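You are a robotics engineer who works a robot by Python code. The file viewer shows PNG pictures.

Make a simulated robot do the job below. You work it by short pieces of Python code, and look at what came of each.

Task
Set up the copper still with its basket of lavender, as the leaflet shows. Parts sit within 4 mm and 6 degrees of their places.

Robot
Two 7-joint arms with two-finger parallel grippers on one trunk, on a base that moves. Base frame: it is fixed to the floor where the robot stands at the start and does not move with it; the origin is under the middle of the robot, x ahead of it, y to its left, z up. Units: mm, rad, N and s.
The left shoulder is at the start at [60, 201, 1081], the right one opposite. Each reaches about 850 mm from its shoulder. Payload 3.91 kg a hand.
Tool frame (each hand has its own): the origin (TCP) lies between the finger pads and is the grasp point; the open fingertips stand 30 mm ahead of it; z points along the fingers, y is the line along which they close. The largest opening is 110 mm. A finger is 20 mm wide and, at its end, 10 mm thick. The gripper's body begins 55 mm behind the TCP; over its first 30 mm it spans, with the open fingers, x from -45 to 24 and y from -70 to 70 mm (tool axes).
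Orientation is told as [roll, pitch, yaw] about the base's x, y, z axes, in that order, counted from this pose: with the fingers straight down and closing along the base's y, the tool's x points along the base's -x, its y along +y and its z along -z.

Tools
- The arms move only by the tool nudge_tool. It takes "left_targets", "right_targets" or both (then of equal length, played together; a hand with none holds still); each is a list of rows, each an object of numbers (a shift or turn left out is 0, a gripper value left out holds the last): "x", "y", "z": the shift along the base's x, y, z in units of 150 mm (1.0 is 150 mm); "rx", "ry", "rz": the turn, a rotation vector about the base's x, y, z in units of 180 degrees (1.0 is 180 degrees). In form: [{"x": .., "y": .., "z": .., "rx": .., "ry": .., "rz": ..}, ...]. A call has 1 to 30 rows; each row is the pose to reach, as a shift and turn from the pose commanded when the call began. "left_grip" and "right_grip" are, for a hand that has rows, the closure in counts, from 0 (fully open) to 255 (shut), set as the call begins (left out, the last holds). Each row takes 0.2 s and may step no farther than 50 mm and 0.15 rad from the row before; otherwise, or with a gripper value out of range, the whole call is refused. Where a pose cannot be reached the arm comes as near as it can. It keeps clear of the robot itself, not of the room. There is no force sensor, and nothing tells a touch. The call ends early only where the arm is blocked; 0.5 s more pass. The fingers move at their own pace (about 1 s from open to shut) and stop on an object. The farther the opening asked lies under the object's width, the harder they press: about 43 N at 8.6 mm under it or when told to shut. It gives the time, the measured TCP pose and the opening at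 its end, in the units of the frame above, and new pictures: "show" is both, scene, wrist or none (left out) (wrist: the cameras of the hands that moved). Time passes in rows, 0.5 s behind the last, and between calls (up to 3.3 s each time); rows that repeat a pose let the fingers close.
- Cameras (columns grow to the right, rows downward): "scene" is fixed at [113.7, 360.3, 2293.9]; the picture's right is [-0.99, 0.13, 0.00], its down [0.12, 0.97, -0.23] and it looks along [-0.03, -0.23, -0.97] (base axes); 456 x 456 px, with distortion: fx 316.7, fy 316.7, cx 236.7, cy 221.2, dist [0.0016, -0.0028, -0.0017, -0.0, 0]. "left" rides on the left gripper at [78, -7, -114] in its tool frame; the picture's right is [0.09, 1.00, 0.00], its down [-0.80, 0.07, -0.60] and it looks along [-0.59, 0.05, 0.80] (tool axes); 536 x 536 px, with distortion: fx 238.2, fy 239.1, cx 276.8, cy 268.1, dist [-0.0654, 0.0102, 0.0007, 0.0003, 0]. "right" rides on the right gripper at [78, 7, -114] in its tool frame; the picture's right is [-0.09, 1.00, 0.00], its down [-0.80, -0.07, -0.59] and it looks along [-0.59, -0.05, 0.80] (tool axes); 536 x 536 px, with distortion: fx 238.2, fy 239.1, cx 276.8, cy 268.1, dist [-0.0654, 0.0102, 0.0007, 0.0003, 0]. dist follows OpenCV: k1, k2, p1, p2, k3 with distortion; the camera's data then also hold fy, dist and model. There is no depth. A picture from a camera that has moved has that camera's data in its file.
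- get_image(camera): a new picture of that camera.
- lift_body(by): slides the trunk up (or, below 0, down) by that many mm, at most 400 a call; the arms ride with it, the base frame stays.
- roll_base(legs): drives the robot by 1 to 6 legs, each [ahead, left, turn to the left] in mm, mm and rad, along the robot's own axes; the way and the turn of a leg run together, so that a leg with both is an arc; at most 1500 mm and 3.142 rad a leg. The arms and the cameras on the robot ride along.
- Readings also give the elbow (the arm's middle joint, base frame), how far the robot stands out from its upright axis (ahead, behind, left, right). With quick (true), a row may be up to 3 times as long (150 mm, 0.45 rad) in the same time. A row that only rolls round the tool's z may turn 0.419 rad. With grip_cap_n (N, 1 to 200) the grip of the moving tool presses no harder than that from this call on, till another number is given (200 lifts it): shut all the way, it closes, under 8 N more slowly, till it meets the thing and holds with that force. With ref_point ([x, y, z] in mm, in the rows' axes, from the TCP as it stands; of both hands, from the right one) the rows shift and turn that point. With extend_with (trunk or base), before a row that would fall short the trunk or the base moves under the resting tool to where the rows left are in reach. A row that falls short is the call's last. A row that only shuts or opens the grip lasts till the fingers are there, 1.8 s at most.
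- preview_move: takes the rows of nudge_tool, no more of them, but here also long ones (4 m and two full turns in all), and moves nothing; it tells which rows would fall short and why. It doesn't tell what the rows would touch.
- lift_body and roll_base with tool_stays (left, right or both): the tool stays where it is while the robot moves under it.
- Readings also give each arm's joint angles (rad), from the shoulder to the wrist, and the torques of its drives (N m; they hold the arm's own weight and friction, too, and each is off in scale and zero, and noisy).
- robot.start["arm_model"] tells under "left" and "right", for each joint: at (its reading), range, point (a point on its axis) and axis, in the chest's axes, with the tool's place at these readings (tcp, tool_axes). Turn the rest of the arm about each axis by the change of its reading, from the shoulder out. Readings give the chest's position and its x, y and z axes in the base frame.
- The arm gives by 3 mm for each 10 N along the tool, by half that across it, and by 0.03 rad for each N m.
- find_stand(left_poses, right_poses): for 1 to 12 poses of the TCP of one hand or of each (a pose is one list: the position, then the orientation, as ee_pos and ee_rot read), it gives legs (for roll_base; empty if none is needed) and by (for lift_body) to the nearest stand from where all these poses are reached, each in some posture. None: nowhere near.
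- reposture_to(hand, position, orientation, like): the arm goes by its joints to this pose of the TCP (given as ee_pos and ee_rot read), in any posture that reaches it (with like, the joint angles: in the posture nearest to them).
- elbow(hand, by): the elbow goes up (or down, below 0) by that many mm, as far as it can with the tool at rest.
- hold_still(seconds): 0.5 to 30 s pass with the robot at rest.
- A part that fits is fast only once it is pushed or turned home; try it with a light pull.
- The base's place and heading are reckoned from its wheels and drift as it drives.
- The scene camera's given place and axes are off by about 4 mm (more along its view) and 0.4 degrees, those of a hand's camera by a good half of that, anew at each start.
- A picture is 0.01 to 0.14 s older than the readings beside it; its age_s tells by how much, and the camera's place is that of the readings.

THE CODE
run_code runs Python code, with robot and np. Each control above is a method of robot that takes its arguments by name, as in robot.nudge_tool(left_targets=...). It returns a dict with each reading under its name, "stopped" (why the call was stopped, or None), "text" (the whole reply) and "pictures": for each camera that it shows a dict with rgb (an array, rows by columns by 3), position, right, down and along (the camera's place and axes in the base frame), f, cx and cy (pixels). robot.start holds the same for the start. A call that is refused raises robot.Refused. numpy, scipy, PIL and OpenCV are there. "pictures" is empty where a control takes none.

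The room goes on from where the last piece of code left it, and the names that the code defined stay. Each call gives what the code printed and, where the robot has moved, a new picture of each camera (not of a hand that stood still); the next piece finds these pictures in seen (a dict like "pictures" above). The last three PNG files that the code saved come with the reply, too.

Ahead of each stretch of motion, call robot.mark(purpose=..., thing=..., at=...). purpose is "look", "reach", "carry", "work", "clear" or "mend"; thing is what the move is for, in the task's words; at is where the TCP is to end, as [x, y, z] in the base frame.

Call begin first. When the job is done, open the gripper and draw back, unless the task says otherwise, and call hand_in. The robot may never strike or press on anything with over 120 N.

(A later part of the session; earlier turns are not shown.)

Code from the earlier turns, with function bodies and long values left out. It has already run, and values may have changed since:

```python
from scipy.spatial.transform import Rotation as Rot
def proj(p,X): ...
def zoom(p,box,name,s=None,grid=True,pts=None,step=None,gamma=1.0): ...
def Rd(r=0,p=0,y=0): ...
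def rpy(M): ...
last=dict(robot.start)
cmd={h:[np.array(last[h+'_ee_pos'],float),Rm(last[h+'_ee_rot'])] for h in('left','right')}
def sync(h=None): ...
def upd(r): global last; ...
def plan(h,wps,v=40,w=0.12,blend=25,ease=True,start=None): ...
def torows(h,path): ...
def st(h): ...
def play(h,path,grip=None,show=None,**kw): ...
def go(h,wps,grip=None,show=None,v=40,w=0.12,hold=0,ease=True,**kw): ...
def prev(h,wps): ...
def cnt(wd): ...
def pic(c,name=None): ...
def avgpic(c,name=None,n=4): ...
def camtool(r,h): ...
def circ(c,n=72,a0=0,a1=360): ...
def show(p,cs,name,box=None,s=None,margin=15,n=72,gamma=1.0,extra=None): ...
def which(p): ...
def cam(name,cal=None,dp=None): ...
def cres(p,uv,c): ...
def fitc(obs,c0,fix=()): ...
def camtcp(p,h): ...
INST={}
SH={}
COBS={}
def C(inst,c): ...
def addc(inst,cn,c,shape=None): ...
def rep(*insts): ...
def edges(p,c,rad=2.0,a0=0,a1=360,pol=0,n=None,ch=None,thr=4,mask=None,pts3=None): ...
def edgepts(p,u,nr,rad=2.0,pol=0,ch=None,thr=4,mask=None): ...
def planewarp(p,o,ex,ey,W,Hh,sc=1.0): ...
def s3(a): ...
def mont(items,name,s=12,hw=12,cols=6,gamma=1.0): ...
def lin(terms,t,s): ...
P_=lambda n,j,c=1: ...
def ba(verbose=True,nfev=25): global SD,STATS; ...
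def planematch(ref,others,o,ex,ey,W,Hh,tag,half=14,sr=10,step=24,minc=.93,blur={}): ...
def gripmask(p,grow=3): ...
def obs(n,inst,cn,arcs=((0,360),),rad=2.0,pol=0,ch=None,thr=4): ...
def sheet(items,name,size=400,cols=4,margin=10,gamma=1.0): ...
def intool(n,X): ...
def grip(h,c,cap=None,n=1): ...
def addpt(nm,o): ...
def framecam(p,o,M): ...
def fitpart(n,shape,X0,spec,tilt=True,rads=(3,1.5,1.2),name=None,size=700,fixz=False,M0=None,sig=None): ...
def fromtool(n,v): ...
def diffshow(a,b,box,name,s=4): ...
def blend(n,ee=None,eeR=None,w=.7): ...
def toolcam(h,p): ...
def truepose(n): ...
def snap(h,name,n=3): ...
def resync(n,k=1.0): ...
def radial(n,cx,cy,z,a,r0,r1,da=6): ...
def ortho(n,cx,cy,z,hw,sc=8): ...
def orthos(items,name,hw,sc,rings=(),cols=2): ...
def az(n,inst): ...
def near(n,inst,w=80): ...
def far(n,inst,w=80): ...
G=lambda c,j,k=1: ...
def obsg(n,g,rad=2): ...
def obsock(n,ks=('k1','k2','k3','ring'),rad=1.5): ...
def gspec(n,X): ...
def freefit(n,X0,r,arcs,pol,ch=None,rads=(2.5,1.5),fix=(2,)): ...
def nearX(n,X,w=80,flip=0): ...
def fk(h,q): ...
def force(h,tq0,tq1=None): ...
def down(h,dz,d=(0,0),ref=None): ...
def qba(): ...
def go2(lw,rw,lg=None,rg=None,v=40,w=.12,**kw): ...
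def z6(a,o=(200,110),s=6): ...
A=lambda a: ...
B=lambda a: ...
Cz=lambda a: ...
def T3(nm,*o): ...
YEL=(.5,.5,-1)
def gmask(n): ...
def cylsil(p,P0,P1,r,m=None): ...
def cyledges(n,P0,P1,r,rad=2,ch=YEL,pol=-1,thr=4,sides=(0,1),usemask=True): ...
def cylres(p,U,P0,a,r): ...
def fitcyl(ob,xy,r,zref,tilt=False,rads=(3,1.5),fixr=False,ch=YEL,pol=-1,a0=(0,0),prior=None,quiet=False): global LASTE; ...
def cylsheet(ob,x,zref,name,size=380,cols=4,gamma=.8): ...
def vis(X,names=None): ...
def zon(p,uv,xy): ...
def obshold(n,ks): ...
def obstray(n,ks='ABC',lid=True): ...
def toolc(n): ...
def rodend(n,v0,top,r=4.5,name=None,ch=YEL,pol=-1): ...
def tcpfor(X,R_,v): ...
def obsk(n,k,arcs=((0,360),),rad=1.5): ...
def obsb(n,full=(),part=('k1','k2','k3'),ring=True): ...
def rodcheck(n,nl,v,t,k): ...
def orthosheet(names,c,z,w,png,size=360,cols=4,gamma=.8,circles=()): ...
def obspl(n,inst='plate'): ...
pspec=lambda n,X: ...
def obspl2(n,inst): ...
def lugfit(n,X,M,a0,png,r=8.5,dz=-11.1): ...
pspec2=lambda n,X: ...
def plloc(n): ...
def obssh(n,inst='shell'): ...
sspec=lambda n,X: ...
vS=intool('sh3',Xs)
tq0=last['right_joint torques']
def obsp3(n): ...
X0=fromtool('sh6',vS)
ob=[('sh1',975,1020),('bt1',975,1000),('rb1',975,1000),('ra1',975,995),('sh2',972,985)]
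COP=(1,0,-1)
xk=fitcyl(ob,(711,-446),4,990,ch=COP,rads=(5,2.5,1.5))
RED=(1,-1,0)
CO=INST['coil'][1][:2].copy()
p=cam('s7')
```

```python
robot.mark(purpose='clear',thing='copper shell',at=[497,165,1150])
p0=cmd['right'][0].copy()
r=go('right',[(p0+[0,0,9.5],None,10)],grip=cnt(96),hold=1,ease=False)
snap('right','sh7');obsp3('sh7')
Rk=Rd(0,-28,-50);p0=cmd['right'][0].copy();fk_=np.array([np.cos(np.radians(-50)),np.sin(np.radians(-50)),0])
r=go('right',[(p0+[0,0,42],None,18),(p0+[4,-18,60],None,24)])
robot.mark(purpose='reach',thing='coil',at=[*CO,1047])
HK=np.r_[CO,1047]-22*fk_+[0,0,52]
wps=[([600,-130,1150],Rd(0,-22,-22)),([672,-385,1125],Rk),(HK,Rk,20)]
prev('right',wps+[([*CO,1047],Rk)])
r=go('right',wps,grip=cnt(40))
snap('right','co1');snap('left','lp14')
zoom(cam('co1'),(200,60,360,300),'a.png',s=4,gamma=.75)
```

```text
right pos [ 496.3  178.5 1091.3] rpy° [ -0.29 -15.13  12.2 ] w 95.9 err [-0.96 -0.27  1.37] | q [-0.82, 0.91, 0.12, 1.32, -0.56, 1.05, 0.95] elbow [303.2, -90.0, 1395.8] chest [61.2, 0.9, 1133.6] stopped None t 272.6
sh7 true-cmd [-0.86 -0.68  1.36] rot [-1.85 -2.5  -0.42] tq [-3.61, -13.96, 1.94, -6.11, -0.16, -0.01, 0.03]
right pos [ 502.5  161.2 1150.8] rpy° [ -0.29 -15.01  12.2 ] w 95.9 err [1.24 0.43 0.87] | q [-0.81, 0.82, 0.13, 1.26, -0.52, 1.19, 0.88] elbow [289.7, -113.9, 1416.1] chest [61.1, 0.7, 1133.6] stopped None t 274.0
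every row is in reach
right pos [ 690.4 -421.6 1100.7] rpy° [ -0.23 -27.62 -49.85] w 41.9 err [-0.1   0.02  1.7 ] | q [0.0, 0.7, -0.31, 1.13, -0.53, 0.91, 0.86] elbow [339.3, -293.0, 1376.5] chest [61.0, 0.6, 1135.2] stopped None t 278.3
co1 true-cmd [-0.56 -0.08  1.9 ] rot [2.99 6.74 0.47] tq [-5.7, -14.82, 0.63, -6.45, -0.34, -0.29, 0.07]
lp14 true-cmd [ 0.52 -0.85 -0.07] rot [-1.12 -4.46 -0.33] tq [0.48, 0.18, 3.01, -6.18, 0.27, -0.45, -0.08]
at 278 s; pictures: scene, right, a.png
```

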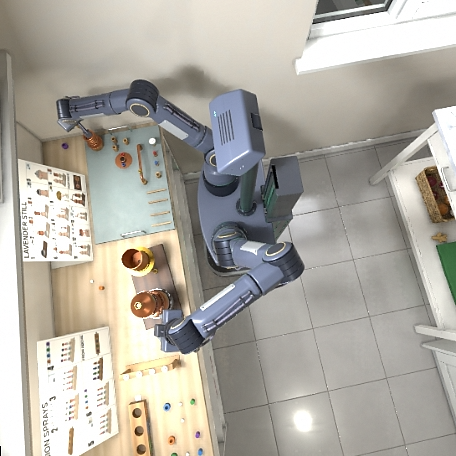

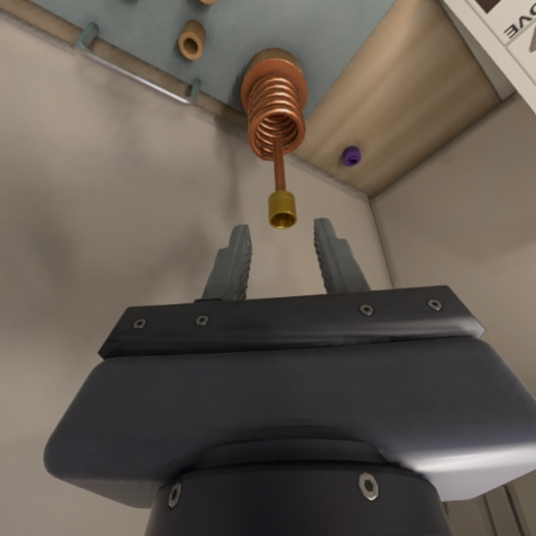

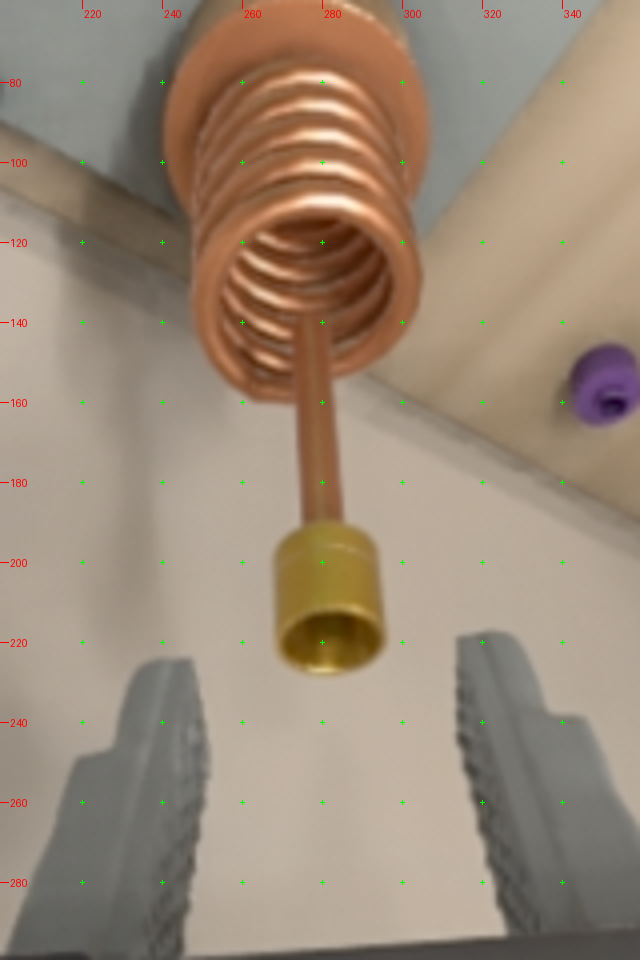

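```python
def obsco(n):
    obs(n,'coil','disc',arcs=near(n,'coil',105),pol=-1,rad=2.5,ch=RED);obs(n,'coil','hold',arcs=near(n,'coil',60),pol=-1,rad=2.5,ch=COP)
obsco('co1');obshold('co1','B');qba();CO=INST['coil'][1][:2].copy()
print(CO,zon(cam('co1'),(282,219.7),CO))
addc('coil','stop',[*CO,1058,9.6]);addc('coil','sbot',[*CO,1038,9.6])
show('co1',[C('coil','stop'),C('coil','sbot')],'a.png',s=14,gamma=.8,n=30,margin=6)
resync('co1',.8)
r=go('right',[(np.r_[CO,1048]-8*fk_+[0,0,18],Rk,14),([*CO,1048],Rk,10)])
snap('right','co2');obsco('co2');obshold('co2','B');qba()
off=intool('co2',[*CO,1048]);print('socket in tool',off)
if abs(off[1])<1.8 and abs(off[0])<4:
    grip('right',255,cap=18)
    snap('right','co3');obsco('co3');obshold('co3','B');qba()
    diffshow('co2','co3',(200,60,360,300),'b.png',4)
```

```text
[ 704.66 -438.43] [ 704.66 -438.42 1056.79]
resync [-0.22 -0.42  1.47] [2.11 6.45 0.46]
right pos [ 705.3 -437.5 1046.7] rpy° [ -0.17 -28.25 -49.9 ] w 44.8 err [ 0.64  0.93 -1.3 ] | q [0.08, 0.8, -0.28, 1.1, -0.56, 0.81, 0.89] elbow [358.3, -299.8, 1350.9] chest [61.1, 0.6, 1135.2] stopped None t 283.0
co2 true-cmd [ 0.01  1.29 -1.5 ] rot [-5.2   0.01 -0.24] tq [-5.7, -15.39, 0.55, -6.76, -0.28, -0.26, 0.06]
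socket in tool [-1.13 -1.06 -1.  ]
right pos [ 704.7 -439.2 1048.3] rpy° [ -0.23 -27.85 -49.96] w 20.8 err [ 0.04 -0.77  0.3 ] | q [0.09, 0.8, -0.28, 1.09, -0.56, 0.83, 0.88] elbow [362.2, -304.6, 1349.8] chest [61.2, 0.5, 1135.2] stopped None t 285.0
co3 true-cmd [-0.38 -0.53 -0.26] rot [-0.03  5.42 -1.55] tq [-5.49, -16.21, 0.86, -6.27, -0.23, -0.27, 0.03]
at 285 s; pictures: scene, right, a.png, b.png
```

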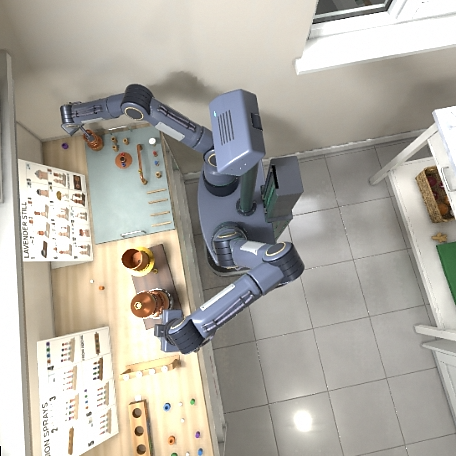

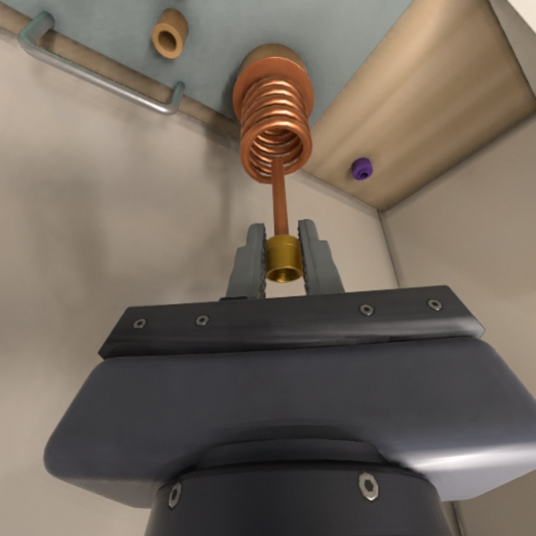

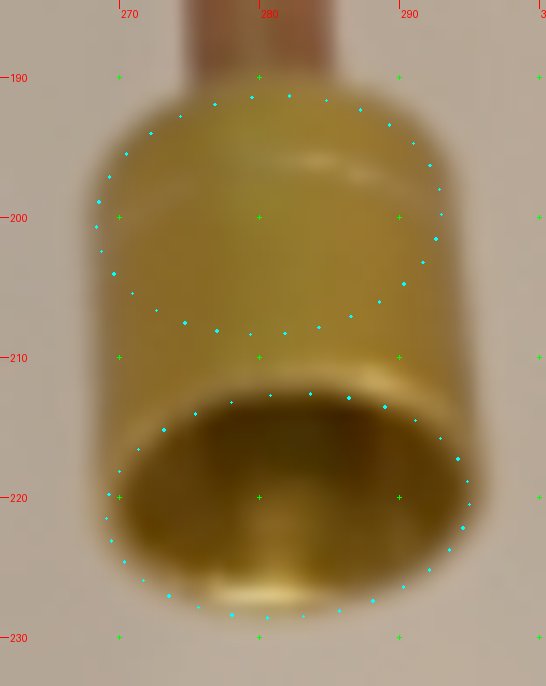

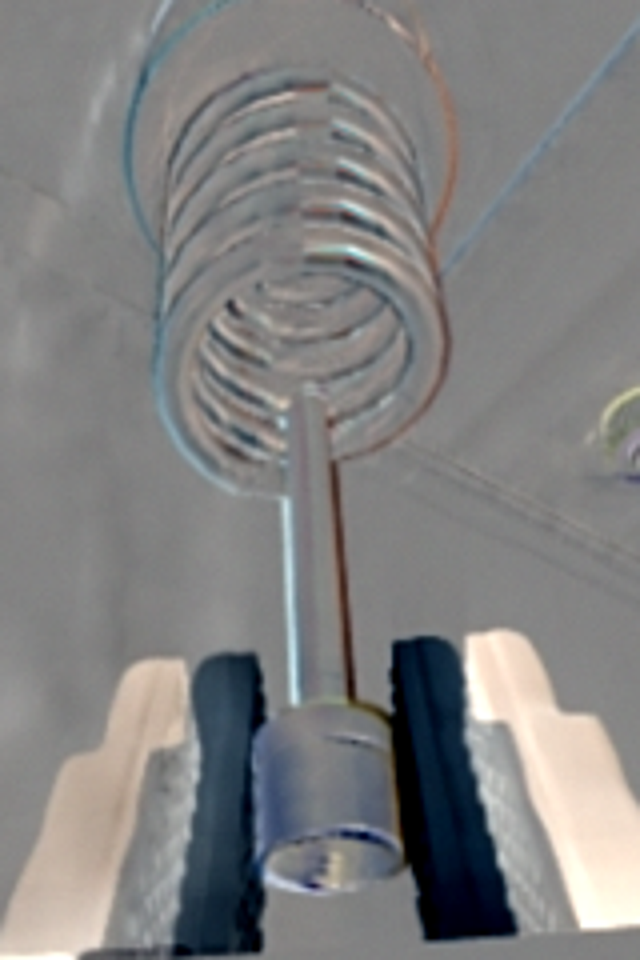

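```python
robot.mark(purpose='carry',thing='coil into the shell',at=[497,178.5,1157])
INST['shell2']=['shell',np.array([497.1,178.6,1098.2])]
obssh('sh7','shell2');obssh('lp14','shell2');obsb('lp14',(),ring=False);a=az('lp14','plate3');obs('lp14','plate3','out',arcs=((a+40,a+105),(a-105,a-40)),pol=-1,rad=2,ch=YEL);qba();rep('shell2','plate3')
S2=INST['shell2'][1].copy()
t3,R3=truepose('co3');vD=intool('co3',INST['coil'][1]);vT=intool('co3',[*CO,1057]);print(vD,vT)
Rp=Rot.from_rotvec([0,0,np.radians(85)]).as_matrix()@R3
tg=tcpfor([*S2[:2],1107],Rp,vD);print(tg,rpy(Rp))
p0=cmd['right'][0].copy()
wps=[(p0+[0,0,38],None,11),(p0+[-8,14,75],None,20),([630,-270,1215],Rd(0,-28,-22),30),([530,30,1305],Rd(0,-28,24),32),([tg[0]+2,tg[1]-6,1306],Rp,24),(tg+[0,0,18],Rp,14),(tg,Rp,10)]
prev('right',wps)
r=go('right',wps)
snap('right','co4');snap('left','lp15')
zoom(cam('co4'),(200,20,360,300),'a.png',s=4,gamma=.75)
zoom(cam('lp15'),(20,130,200,330),'b.png',s=5)
```

```text
few edges lp14 shell2 top
bad {('sh7', 'shell2', 'top'): 2.92}
shell2 xy [496.68 178.55] sd [0.38 0.28] {'top': (1097.9, 40.0), 'in': (1098.1, 37.9), 'bot': (996.6, 39.9)}
plate3 xy [497.19 178.36] sd [0.23 0.24] {'out': (997.0, 60.2), 'hole': (997.8, 11.7), 'cout': (1014.0, 44.1), 'cin': (1014.0, 41.8), 'top': (997.4, 60.2)}
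[ 73.19   0.34 137.93] [-4.43 -0.14 -8.97]
[ 496.92  178.94 1263.15] [-0.   -0.49  0.61]
every row is in reach
right pos [ 498.5  178.6 1262. ] rpy° [ -0.29 -28.13  34.84] w 20.6 err [ 1.58 -0.34 -1.15] | q [-0.81, 0.67, 0.23, 1.2, -0.56, 1.16, 0.5] elbow [263.6, -147.1, 1438.5] chest [61.9, 1.9, 1134.5] stopped None t 293.2
co4 true-cmd [ 0.66 -0.2  -1.05] rot [ 1.87 -5.14 -3.46] tq [-2.91, -12.93, 2.46, -7.59, -0.17, -0.38, -0.02]
lp15 true-cmd [ 0.78  0.68 -2.18] rot [-0.93 -4.2   1.37] tq [0.38, -0.19, 2.79, -6.27, 0.28, -0.48, -0.1]
at 293 s; pictures: scene, right, a.png, b.png
```

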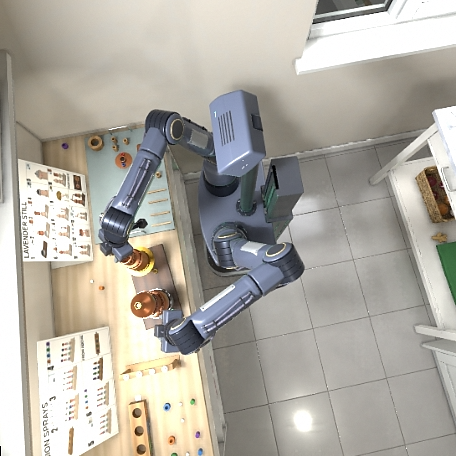

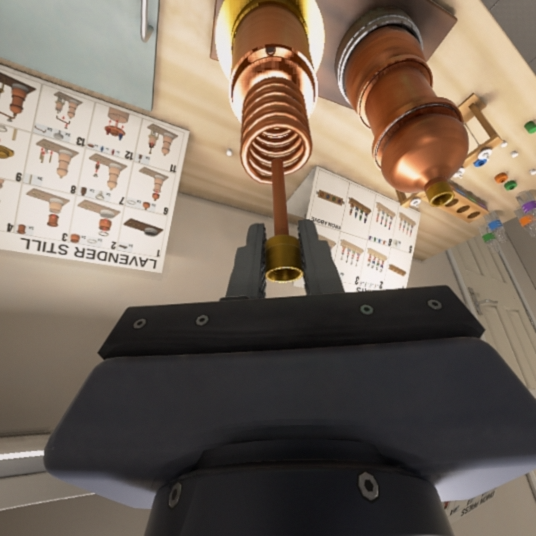

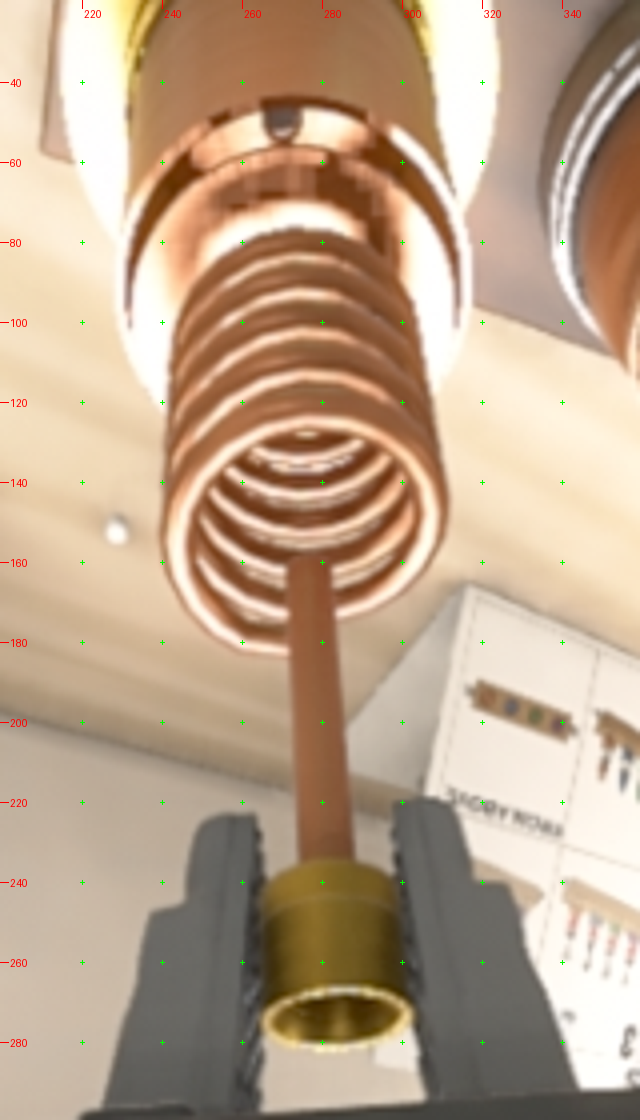

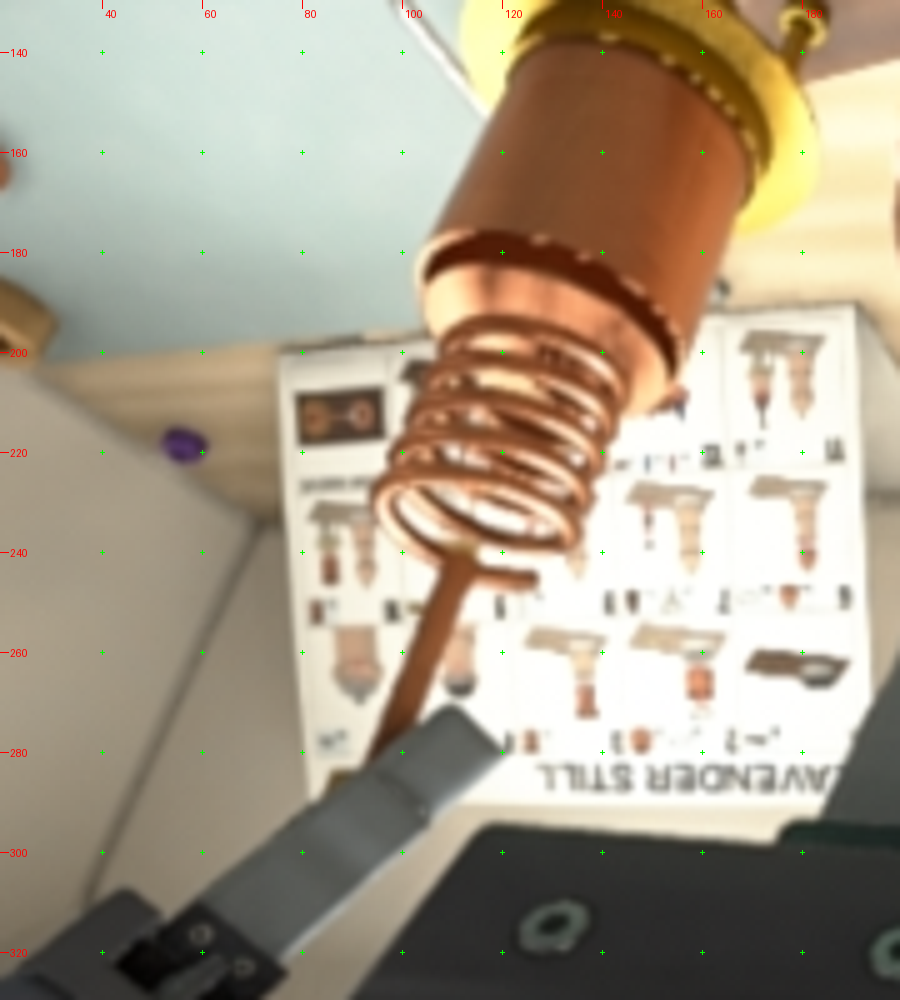

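```python
COBS.pop(('sh7','shell2','top'),None)
a=az('co4','plate3');obs('co4','plate3','out',arcs=((a+70,a+120),(a-120,a-70)),pol=-1,rad=2.5,ch=(1,1,1))
obs('co4','shell2','in',arcs=near('co4','shell2',80),pol=0,rad=2)
obsb('lp15',(),ring=False);a=az('lp15','plate3');obs('lp15','plate3','out',arcs=((a+40,a+105),(a-105,a-40)),pol=-1,rad=2,ch=YEL);obs('lp15','shell2','in',arcs=near('lp15','shell2',80),pol=1,rad=2)
print(INST['dome'],{k:v for k,v in SH.items() if k[0]==INST['dome'][0]},[k for k in INST])
qba();S2=INST['shell2'][1].copy()
D4=fromtool('co4',vD);T4=fromtool('co4',vT);print('disc',D4,'top',T4,'shell',S2)
x=fitcyl([('co4',1200,1235),('lp15',1197,1232)],T4[:2],4,1220,ch=COP,rads=(3,1.5),fixr=True);print('axis at 1220 predicted',D4+(T4-D4)*(1220-D4[2])/(T4[2]-D4[2]))
for n,png,box,s in(('co4','a.png',(220,30,330,140),9),('lp15','b.png',(90,165,170,245),12)):
    p=cam(n);u=np.vstack([proj(p,circ(C('shell2',c),70)) for c in('top','in')]+[proj(p,circ([*D4,35.8],70))])
    zoom(p,box,png,s=s,pts=u,grid=False,gamma=.8)
diffshow('co3','co4',(220,30,330,300),'c.png',4)
```

```text
['dome', array([ 692.9 , -243.37,  960.52])] {('dome', 'top'): array([ 0.45, 10.46]), ('dome', 'bb'): array([-14.98,  11.44]), ('dome', 'foot'): array([-87.35,  44.77]), ('dome', 'in'): array([0. , 8.9])} ['pot', 'plate', 'basket', 'g2', 'g1', 'hob', 'k1', 'k2', 'k3', 'ring', 'potH', 'col', 'g1H', 'sieve', 'colH', 'sieve2', 'g2H', 'dome', 'shell', 'lid', 'pB', 'pR', 'bottle', 'fun', 'hA', 'hB', 'hC', 'plate2', 'plate3', 'coil', 'shell2']
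disc [ 497.88  178.82 1105.96] top [ 497.18  178.66 1272.11] shell [ 496.75  178.54 1097.75]
cyl xy [497.45 178.77] tilt/100 [-0.  0.] r 4.0 sd [0.15 0.11 0.   0.   0.  ] n [30, 18] med 0.15
axis at 1220 predicted [ 497.4   178.71 1220.  ]
at 293 s; pictures: a.png, b.png, c.png
```

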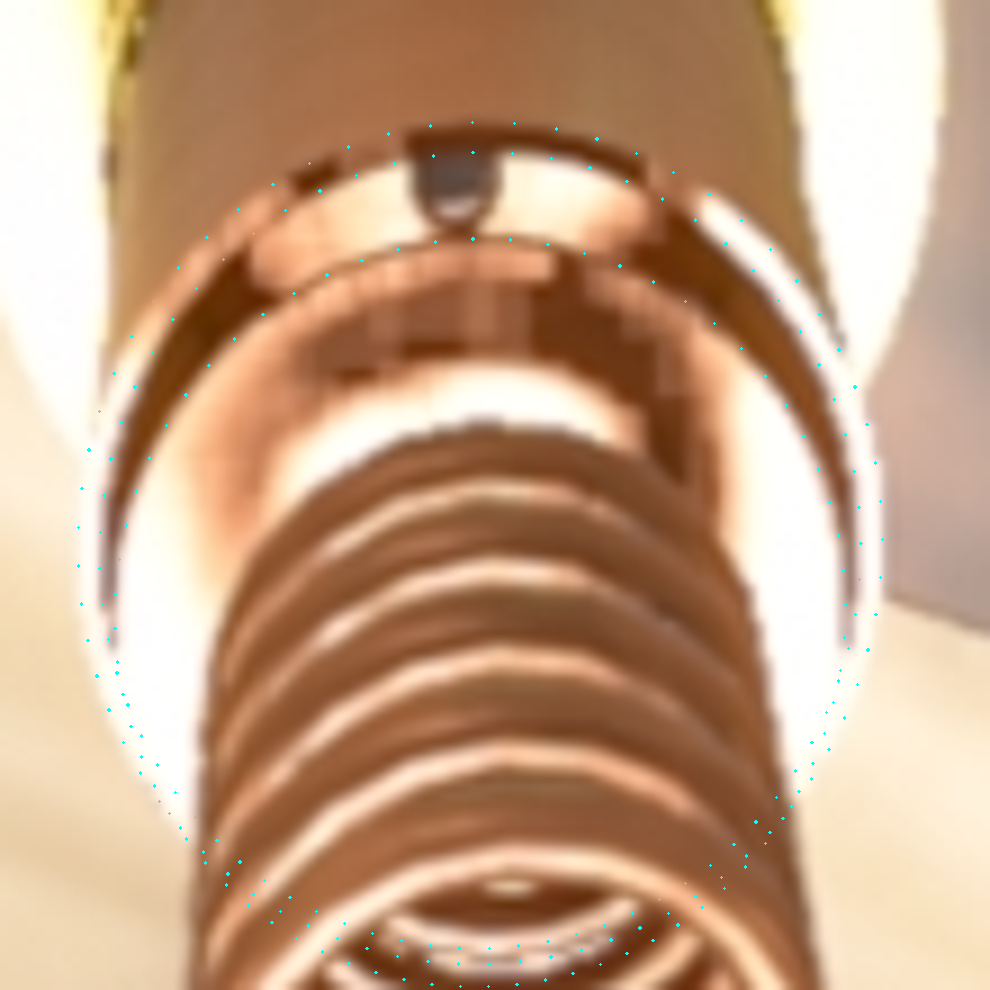

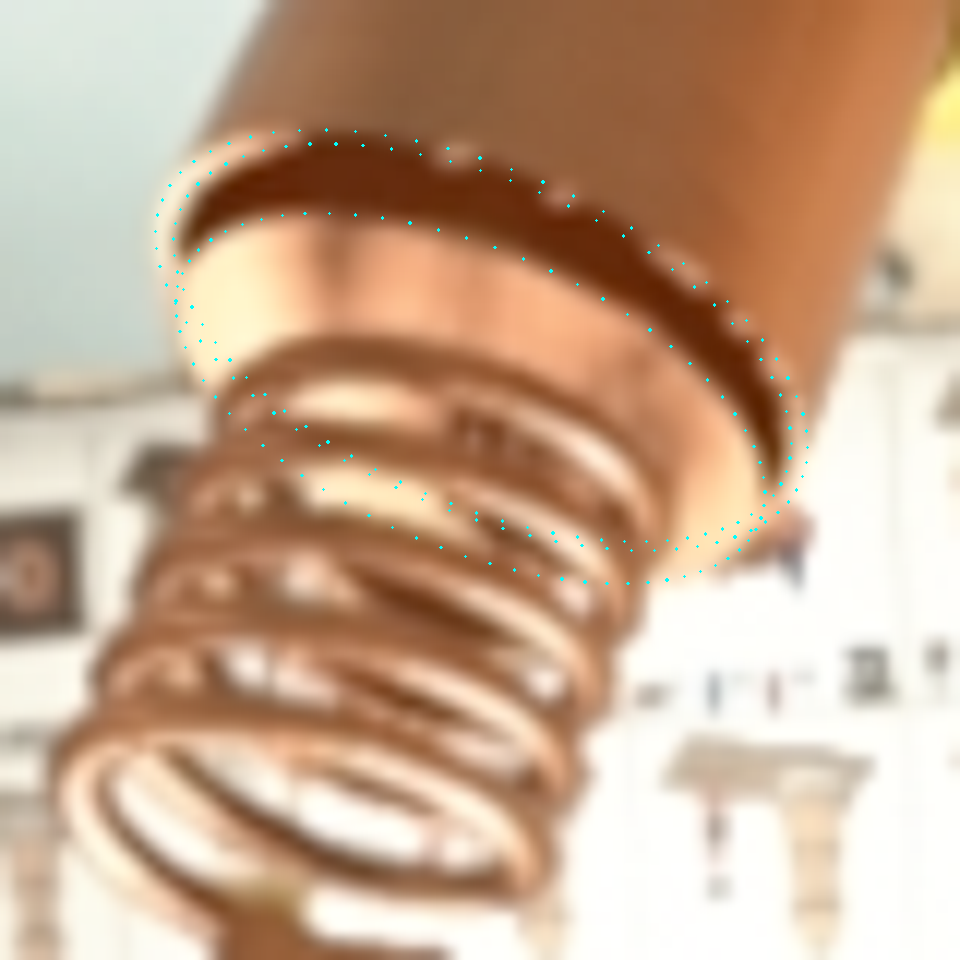

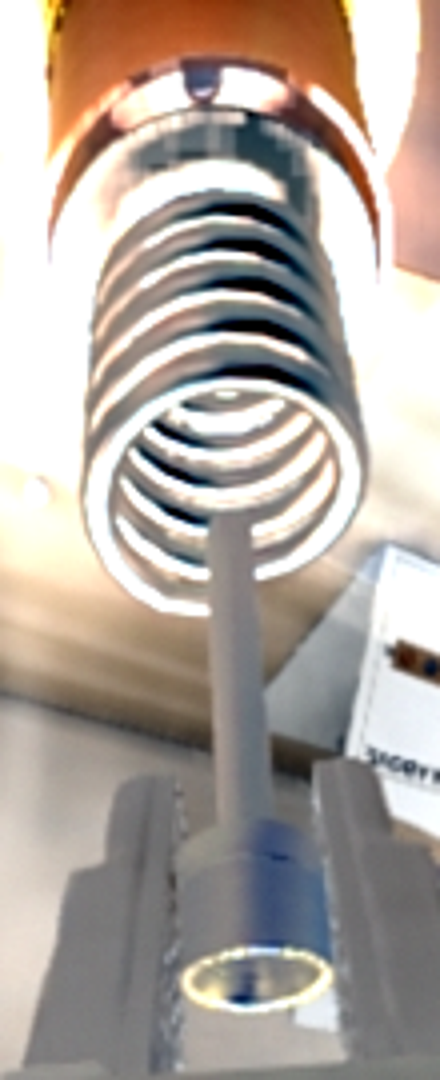

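```python
print(last['right_ee_pos'],cmd['right'][0],last['right_grip_width'])
tq0=last['right_joint torques'];p0=cmd['right'][0].copy()
d=S2[:2]-D4[:2];print(d)
r=go('right',[(p0+[d[0],d[1],-4],None,4),(p0+[d[0],d[1],-20],None,8),(p0+[d[0],d[1],-70],None,12)],ease=False);f=force('right',tq0)
snap('right','co5');snap('left','lp16')
def obstow(n):
    a=az(n,'plate3');obs(n,'plate3','out',arcs=((a+70,a+115),(a-115,a-70)),pol=-1,rad=2.5,ch=(1,1,1))
    obs(n,'shell2','in',arcs=near(n,'shell2',85),pol=0,rad=2)
def obstowL(n):
    obsb(n,(),ring=False);a=az(n,'plate3');obs(n,'plate3','out',arcs=((a+40,a+105),(a-105,a-40)),pol=-1,rad=2,ch=YEL)
obstow('co5');obstowL('lp16');qba();S2=INST['shell2'][1].copy()
D5=fromtool('co5',vD);T5=fromtool('co5',vT);print('disc',D5,'top',T5,'outlet',D5+(D5-T5)*30/166,'shell',S2)
x=fitcyl([('co5',D5[2]+94,D5[2]+129),('lp16',D5[2]+91,D5[2]+126)],T5[:2],4,D5[2]+114,ch=COP,rads=(3,1.5),fixr=True)
sheet([('co5',['shell2','plate3'])],'a.png',size=700,gamma=.8)
```

```text
[498.5, 178.6, 1262.0] [ 496.92  178.94 1263.15] 20.6
[-1.13 -0.28]
right pos [ 496.3  178.8 1192.7] rpy° [ -0.69 -27.85  35.07] w 20.6 err [ 0.51  0.14 -0.45] | q [-0.78, 0.7, 0.23, 1.39, -0.63, 0.97, 0.6] elbow [274.2, -146.1, 1429.7] chest [61.9, 1.9, 1134.8] stopped None t 295.2
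force on tool ~ [ 0.1 -0.4  0.2] moment [ 0.12 -0.    0.05]
co5 true-cmd [0.02 0.15 0.18] rot [-5.87 -4.89 -2.79] tq [-2.94, -12.61, 2.64, -7.51, -0.17, -0.31, -0.02]
lp16 true-cmd [ 0.85  0.73 -2.16] rot [-0.92 -4.18  1.36] tq [0.38, 0.06, 3.05, -5.95, 0.27, -0.46, -0.08]
disc [ 495.64  177.48 1036.64] top [ 495.06  178.64 1202.79] outlet [ 495.75  177.27 1006.62] shell [ 496.78  178.53 1097.78]
cyl xy [495.56 178.41] tilt/100 [-0.  0.] r 4.0 sd [0.15 0.1  0.   0.   0.  ] n [28, 16] med 0.12
at 295 s; pictures: scene, right, a.png
```

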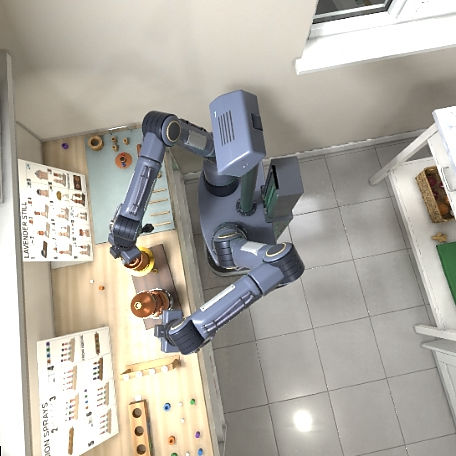

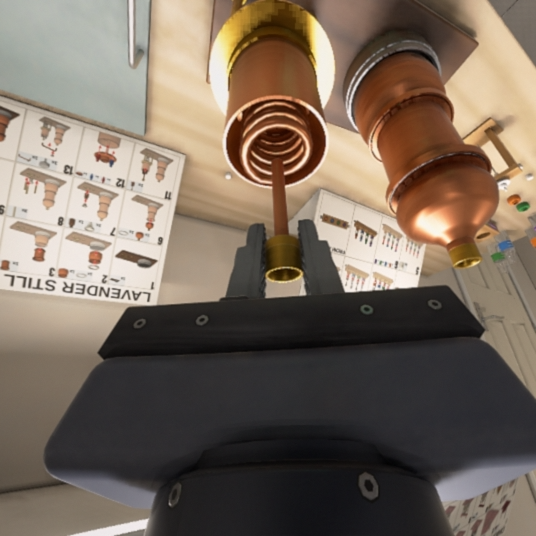

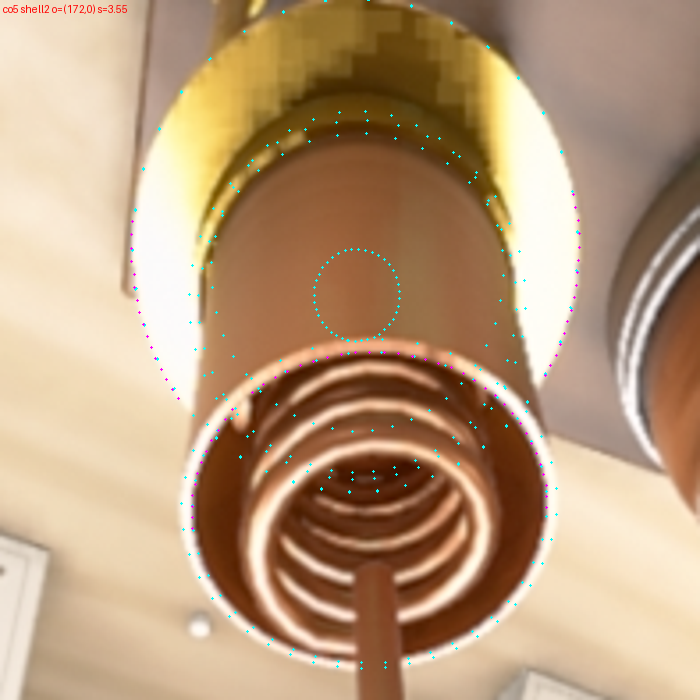

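```python
ax=(T5-D5)/np.linalg.norm(T5-D5);rv=np.cross(ax,[0,0,1])*.7;dR=Rot.from_rotvec(rv).as_matrix()
t5,_=truepose('co5');O5=D5+(D5-T5)*30/166;On=t5+dR@(O5-t5);d=S2[:2]-On[:2];print(rv,d)
p0=cmd['right'][0].copy();R_=dR@cmd['right'][1]
r=go('right',[(p0+[d[0],d[1],-3],R_,3),(p0+[d[0],d[1],-16],R_,5)],ease=False);f=force('right',tq0)
snap('right','co6');obstow('co6');qba()
D6=fromtool('co6',vD);T6=fromtool('co6',vT);print('disc',D6,'top',T6,'outlet',D6+(D6-T6)*30/166,'shell',INST['shell2'][1])
diffshow('co5','co6',(200,30,350,300),'a.png',3)
```

```text
[ 0.  0. -0.] [1.49 0.35]
right pos [ 498.2  179.2 1176.7] rpy° [  0.   -27.56  34.61] w 20.6 err [ 0.92  0.19 -0.45] | q [-0.76, 0.71, 0.23, 1.41, -0.63, 0.93, 0.61] elbow [278.9, -146.7, 1428.0] chest [62.0, 1.9, 1134.8] stopped None t 296.3
force on tool ~ [ 1.3 -0.7  0.4] moment [0.1  0.41 0.23]
co6 true-cmd [ 0.33 -0.05 -0.28] rot [-4.2   3.14 -5.4 ] tq [-3.92, -12.9, 2.41, -7.34, -0.29, -0.42, 0.05]
disc [ 496.49  179.54 1020.81] top [ 497.56  179.41 1186.96] outlet [496.3  179.56 990.78] shell [ 496.76  178.49 1097.72]
at 296 s; pictures: scene, right, a.png
```

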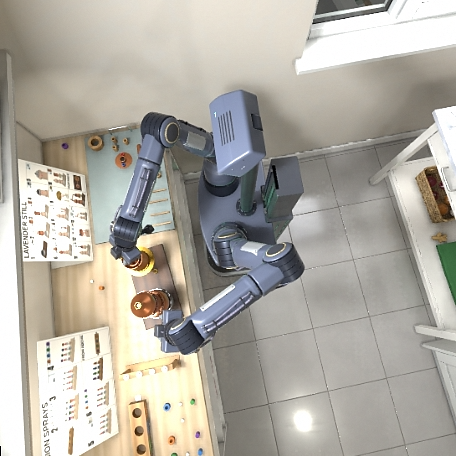

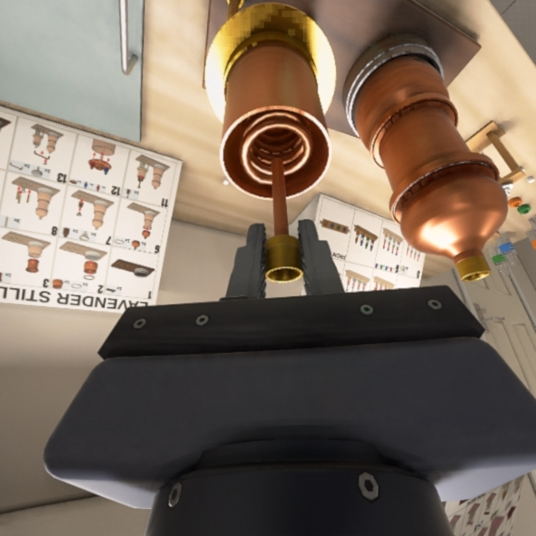

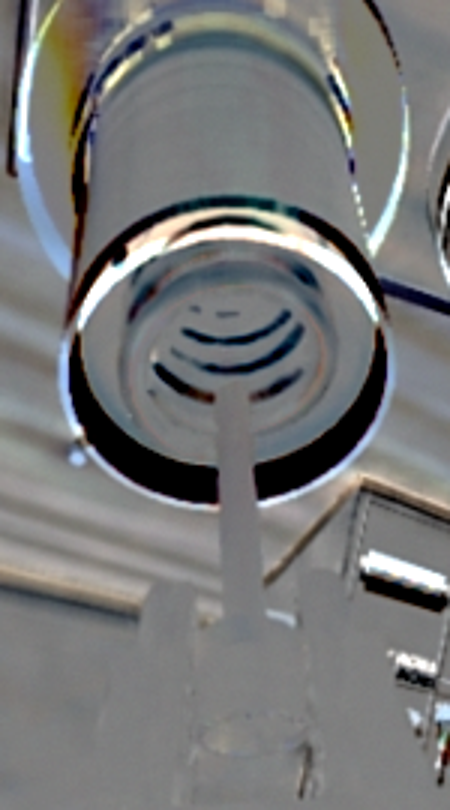

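```python
p0=cmd['right'][0].copy()
r=go('right',[(p0+[-.3,-.9,-15],None,6)],ease=False);f=force('right',tq0)
if f[2]<5:
    robot.mark(purpose='work',thing='coil: press home',at=[497,178.5,1157])
    f=down('right',10,(0,0),ref=tq0)
snap('right','co7');snap('left','lp17');obstow('co7');obstowL('lp17');qba()
D7=fromtool('co7',vD);T7=fromtool('co7',vT);print('disc',D7,'top',T7,'shell',INST['shell2'][1])
diffshow('co6','co7',(200,30,350,300),'a.png',3)
zoom(cam('lp17'),(60,80,220,280),'b.png',s=5)
```

```text
right pos [ 497.8  179.3 1161. ] rpy° [  0.   -27.67  34.61] w 20.6 err [ 0.82  1.19 -1.15] | q [-0.76, 0.72, 0.22, 1.44, -0.64, 0.88, 0.62] elbow [278.9, -143.9, 1427.8] chest [62.0, 1.9, 1134.8] stopped None t 297.2
force on tool ~ [1.4 0.4 0.7] moment [-0.12  0.49  0.16]
right pos [ 497.6  178.8 1158.3] rpy° [  0.06 -28.13  34.72] w 20.5 err [0.62 0.69 6.15] | q [-0.76, 0.72, 0.21, 1.46, -0.65, 0.87, 0.63] elbow [280.5, -143.6, 1429.7] chest [59.8, 1.3, 1137.1] stopped None t 297.9
moved -2.7
force on tool ~ [ 3.4  3.1 15.3] moment [-0.73  0.78  0.03]
co7 true-cmd [-0.34  0.5   6.25] rot [ 1.64 -3.78 -2.9 ] tq [-1.43, -6.73, 0.83, -1.25, 0.43, 0.58, 0.1]
lp17 true-cmd [-0.11  0.46 -0.34] rot [-0.5  -4.59  1.33] tq [0.17, 0.76, 2.58, -5.99, 0.36, -0.52, -0.13]
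disc [ 496.59  179.18 1002.6 ] top [ 496.49  178.29 1168.75] shell [ 496.77  178.49 1097.62]
at 298 s; pictures: scene, right, a.png, b.png
```

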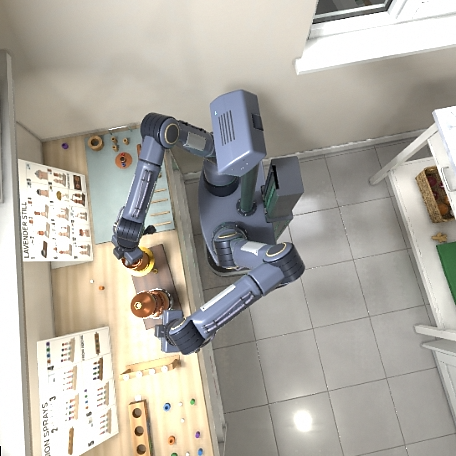

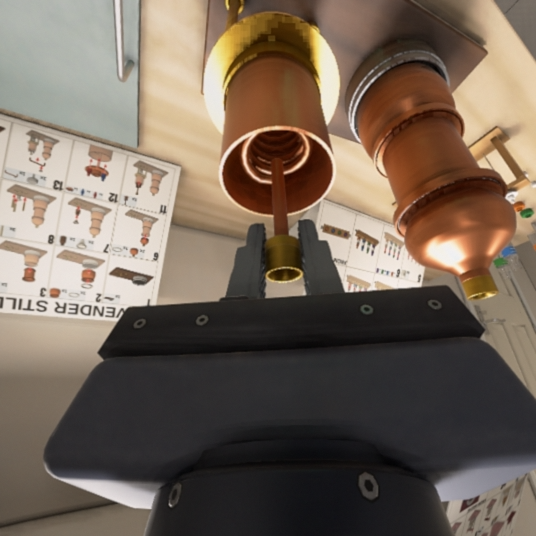

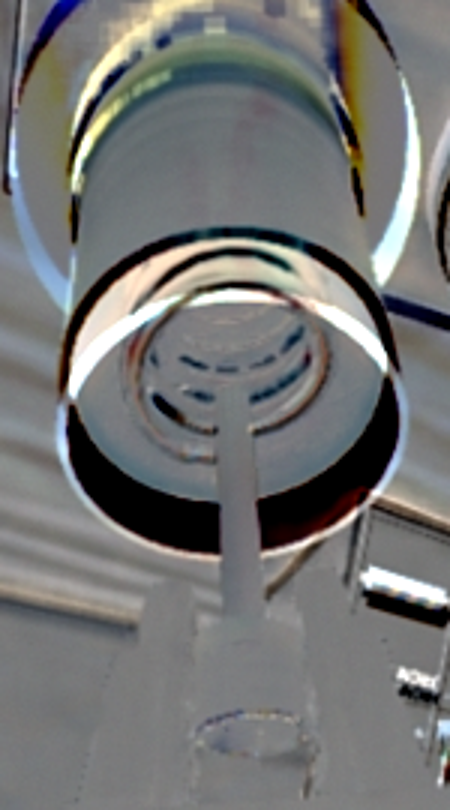

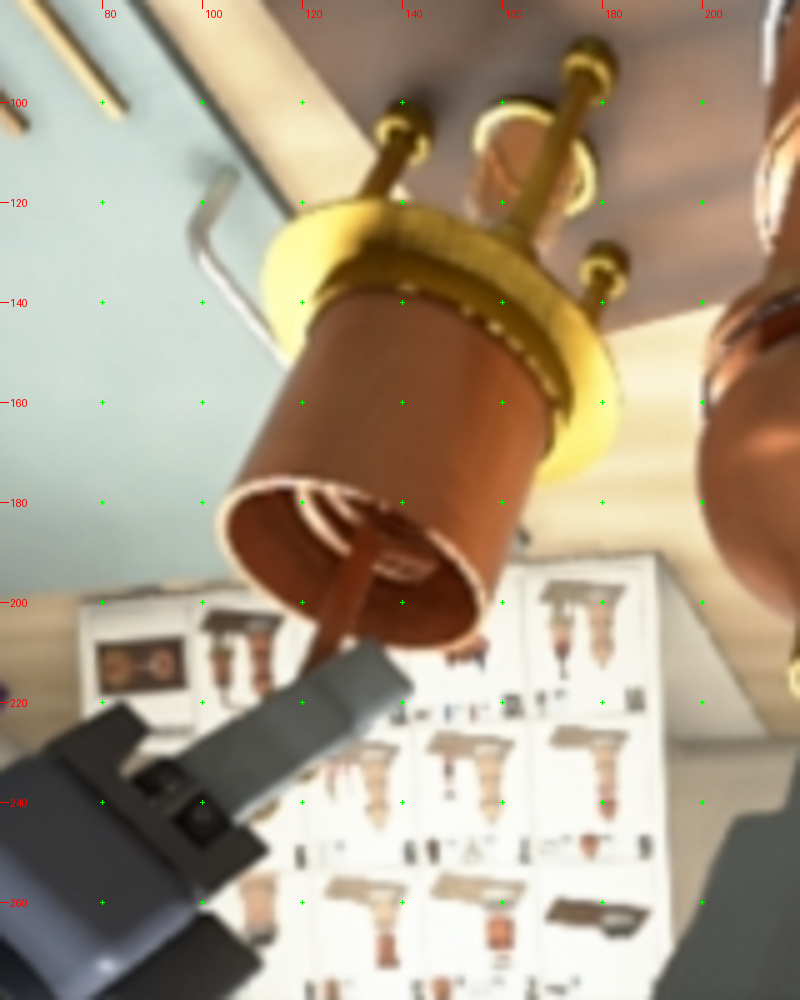

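```python
robot.mark(purpose='work',thing='coil: light pull',at=[497,178.5,1160])
f=down('right',-9.5,(0,0),ref=tq0)
snap('right','co8');obstow('co8');qba()
D8=fromtool('co8',vD);T8=fromtool('co8',vT);print('disc',D8,'top',T8,'shell',INST['shell2'][1])
```

```text
right pos [ 496.5  179.1 1160.5] rpy° [  0.06 -27.79  34.72] w 20.6 err [-0.48  0.99 -1.15] | q [-0.76, 0.72, 0.21, 1.45, -0.64, 0.88, 0.63] elbow [280.9, -144.5, 1430.9] chest [61.2, 1.3, 1134.9] stopped None t 298.5
moved 2.2
force on tool ~ [2.3 1.9 1.4] moment [-0.42  0.63  0.09]
co8 true-cmd [-0.9   0.47 -0.96] rot [-1.3  1.2 -2.8] tq [-2.93, -13.38, 2.54, -6.65, -0.27, -0.42, 0.08]
disc [ 495.68  178.25 1004.63] top [ 496.39  177.85 1170.78] shell [ 496.72  178.51 1097.59]
at 299 s; pictures: scene
```

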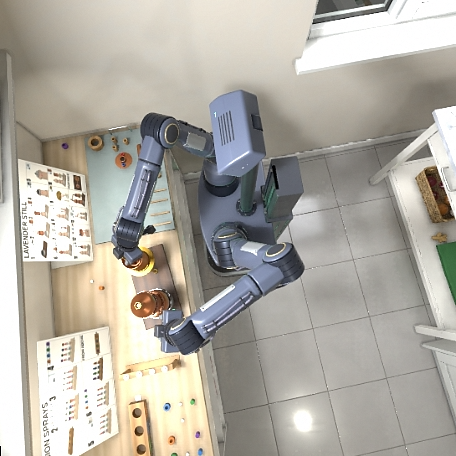

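```python
robot.mark(purpose='carry',thing='coil into the shell',at=[497.4,178.5,1158])
f=down('right',3.5,(1.1,.4),ref=tq0)
robot.mark(purpose='clear',thing='coil',at=[480,160,1215])
grip('right',cnt(44),cap=30)
snap('right','co9');snap('left','lp18')
print([(j['range']) for j in robot.start['arm_model']['right']['joints']] if 'joints' in robot.start['arm_model']['right'] else robot.start['arm_model']['right'])
print(vis(np.array([578,-335.4,875.])))
rep('lid','pB','pR')
sheet([(n,['lid','pB','pR']) for n in('dm2','col2','sh2','rc2','ra2','pl4')],'b.png',size=520,cols=3,gamma=.7,margin=14)
zoom(cam('co9'),(200,100,360,300),'a.png',s=5,gamma=.8)
```

```text
right pos [ 497.9  179.8 1159.2] rpy° [  0.06 -27.79  34.72] w 20.6 err [-0.18  1.29  1.05] | q [-0.76, 0.72, 0.21, 1.45, -0.64, 0.88, 0.63] elbow [280.0, -143.3, 1428.5] chest [60.9, 1.3, 1135.2] stopped None t 299.0
moved -1.3
force on tool ~ [ 0.4 -0.1  3.5] moment [-0.17  0.32  0.02]
right pos [ 496.6  179.5 1157.6] rpy° [ -0.34 -27.96  34.89] w 43.7 err [-1.48  0.99 -0.55] | q [-0.77, 0.72, 0.21, 1.46, -0.65, 0.87, 0.64] elbow [279.7, -143.3, 1428.1] chest [60.9, 1.2, 1135.1] stopped None t 300.0
co9 true-cmd [-2.1   0.61 -0.78] rot [-4.58 -4.75 -3.66] tq [-3.16, -12.71, 2.3, -6.21, -0.22, -0.35, 0.03]
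lp18 true-cmd [0.04 0.28 0.04] rot [-1.   -3.95  0.57] tq [0.5, -0.19, 3.25, -5.93, 0.27, -0.46, -0.06]
{'at': [-0.00925, -0.17907, 0.21433, 1.98095, -0.30683, 1.4214, 0.27768], 'range': [[-2.25147, 2.25147], [-1.46608, 2.05949], [-2.56563, 2.56563], [0.03491, 2.6529], [-2.86234, 2.86234], [-2.00713, 2.00713], [-3.00197, 3.00197]], 'point': [[59.0, -145.7, -150.8], [58.9, -200.9, 0.4], [40.7, -235.2, 94.1], [-1.7, -315.3, 312.6], [93.3, -288.2, 297.9], [295.1, -230.7, 266.5], [295.2, -230.7, 196.5]], 'axis': [[0.001, 0.3424, -0.9396], [-0.0096, 0.9395, 0.3424], [-0.179, -0.3385, 0.9238], [-0.2186, 0.9292, 0.2981], [0.9511, 0.2712, -0.148], [-0.2743, 0.9616, -0.0006], [0.0011, -0.0004, -1.0]], 'slides': [False, False, False, False, False, False, False], 'tcp': [295.3, -230.7, 61.5], 'tool_axes': [[-1.0, -0.0001, -0.0011], [-0.0001, 1.0, -0.0004], [0.0011, -0.0004, -1.0]]}
[('ra3', 193, -161, 68), ('ra2', 194, -161, 68), ('sh2', 215, -171, 51), ('sh3', 216, -171, 51), ('rc2', 224, -157, 54), ('rc3', 224, -157, 54), ('dm2', 230, 87, 43), ('dm3', 230, 87, 43), ('bt1', 234, 34, 72), ('dm4', 236, 87, 44), ('ra4', 251, -165, 74), ('ra1', 255, -163, 72), ('sh1', 263, -172, 59), ('sv3', 267, 114, 42), ('dm1', 271, 91, 48), ('rc1', 271, -159, 61), ('col2', 328, 85, 35), ('col1', 378, 87, 44), ('pot2', 422, 84, 28), ('g1a', 425, 126, 26), ('r2', 444, -173, 56), ('r3', 444, -173, 56), ('pot1', 471, 84, 36), ('r1', 538, 160, 54), ('l0', 565, 129, 38)]
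lid xy [ 577.88 -335.66] sd [0.2 0.2] {'out': (869.7, 41.0), 'hub': (886.1, 15.5), 'hin': (885.7, 11.5)}
pB xy [ 576.37 -308.57] sd [0.2 0.2] {'out': (881.7, 7.0), 'in': (881.7, 4.7)}
pR xy [ 579.55 -362.55] sd [0.21 0.21] {'out': (881.7, 7.0), 'in': (881.7, 4.7)}
at 300 s; pictures: scene, right, b.png, a.png
```

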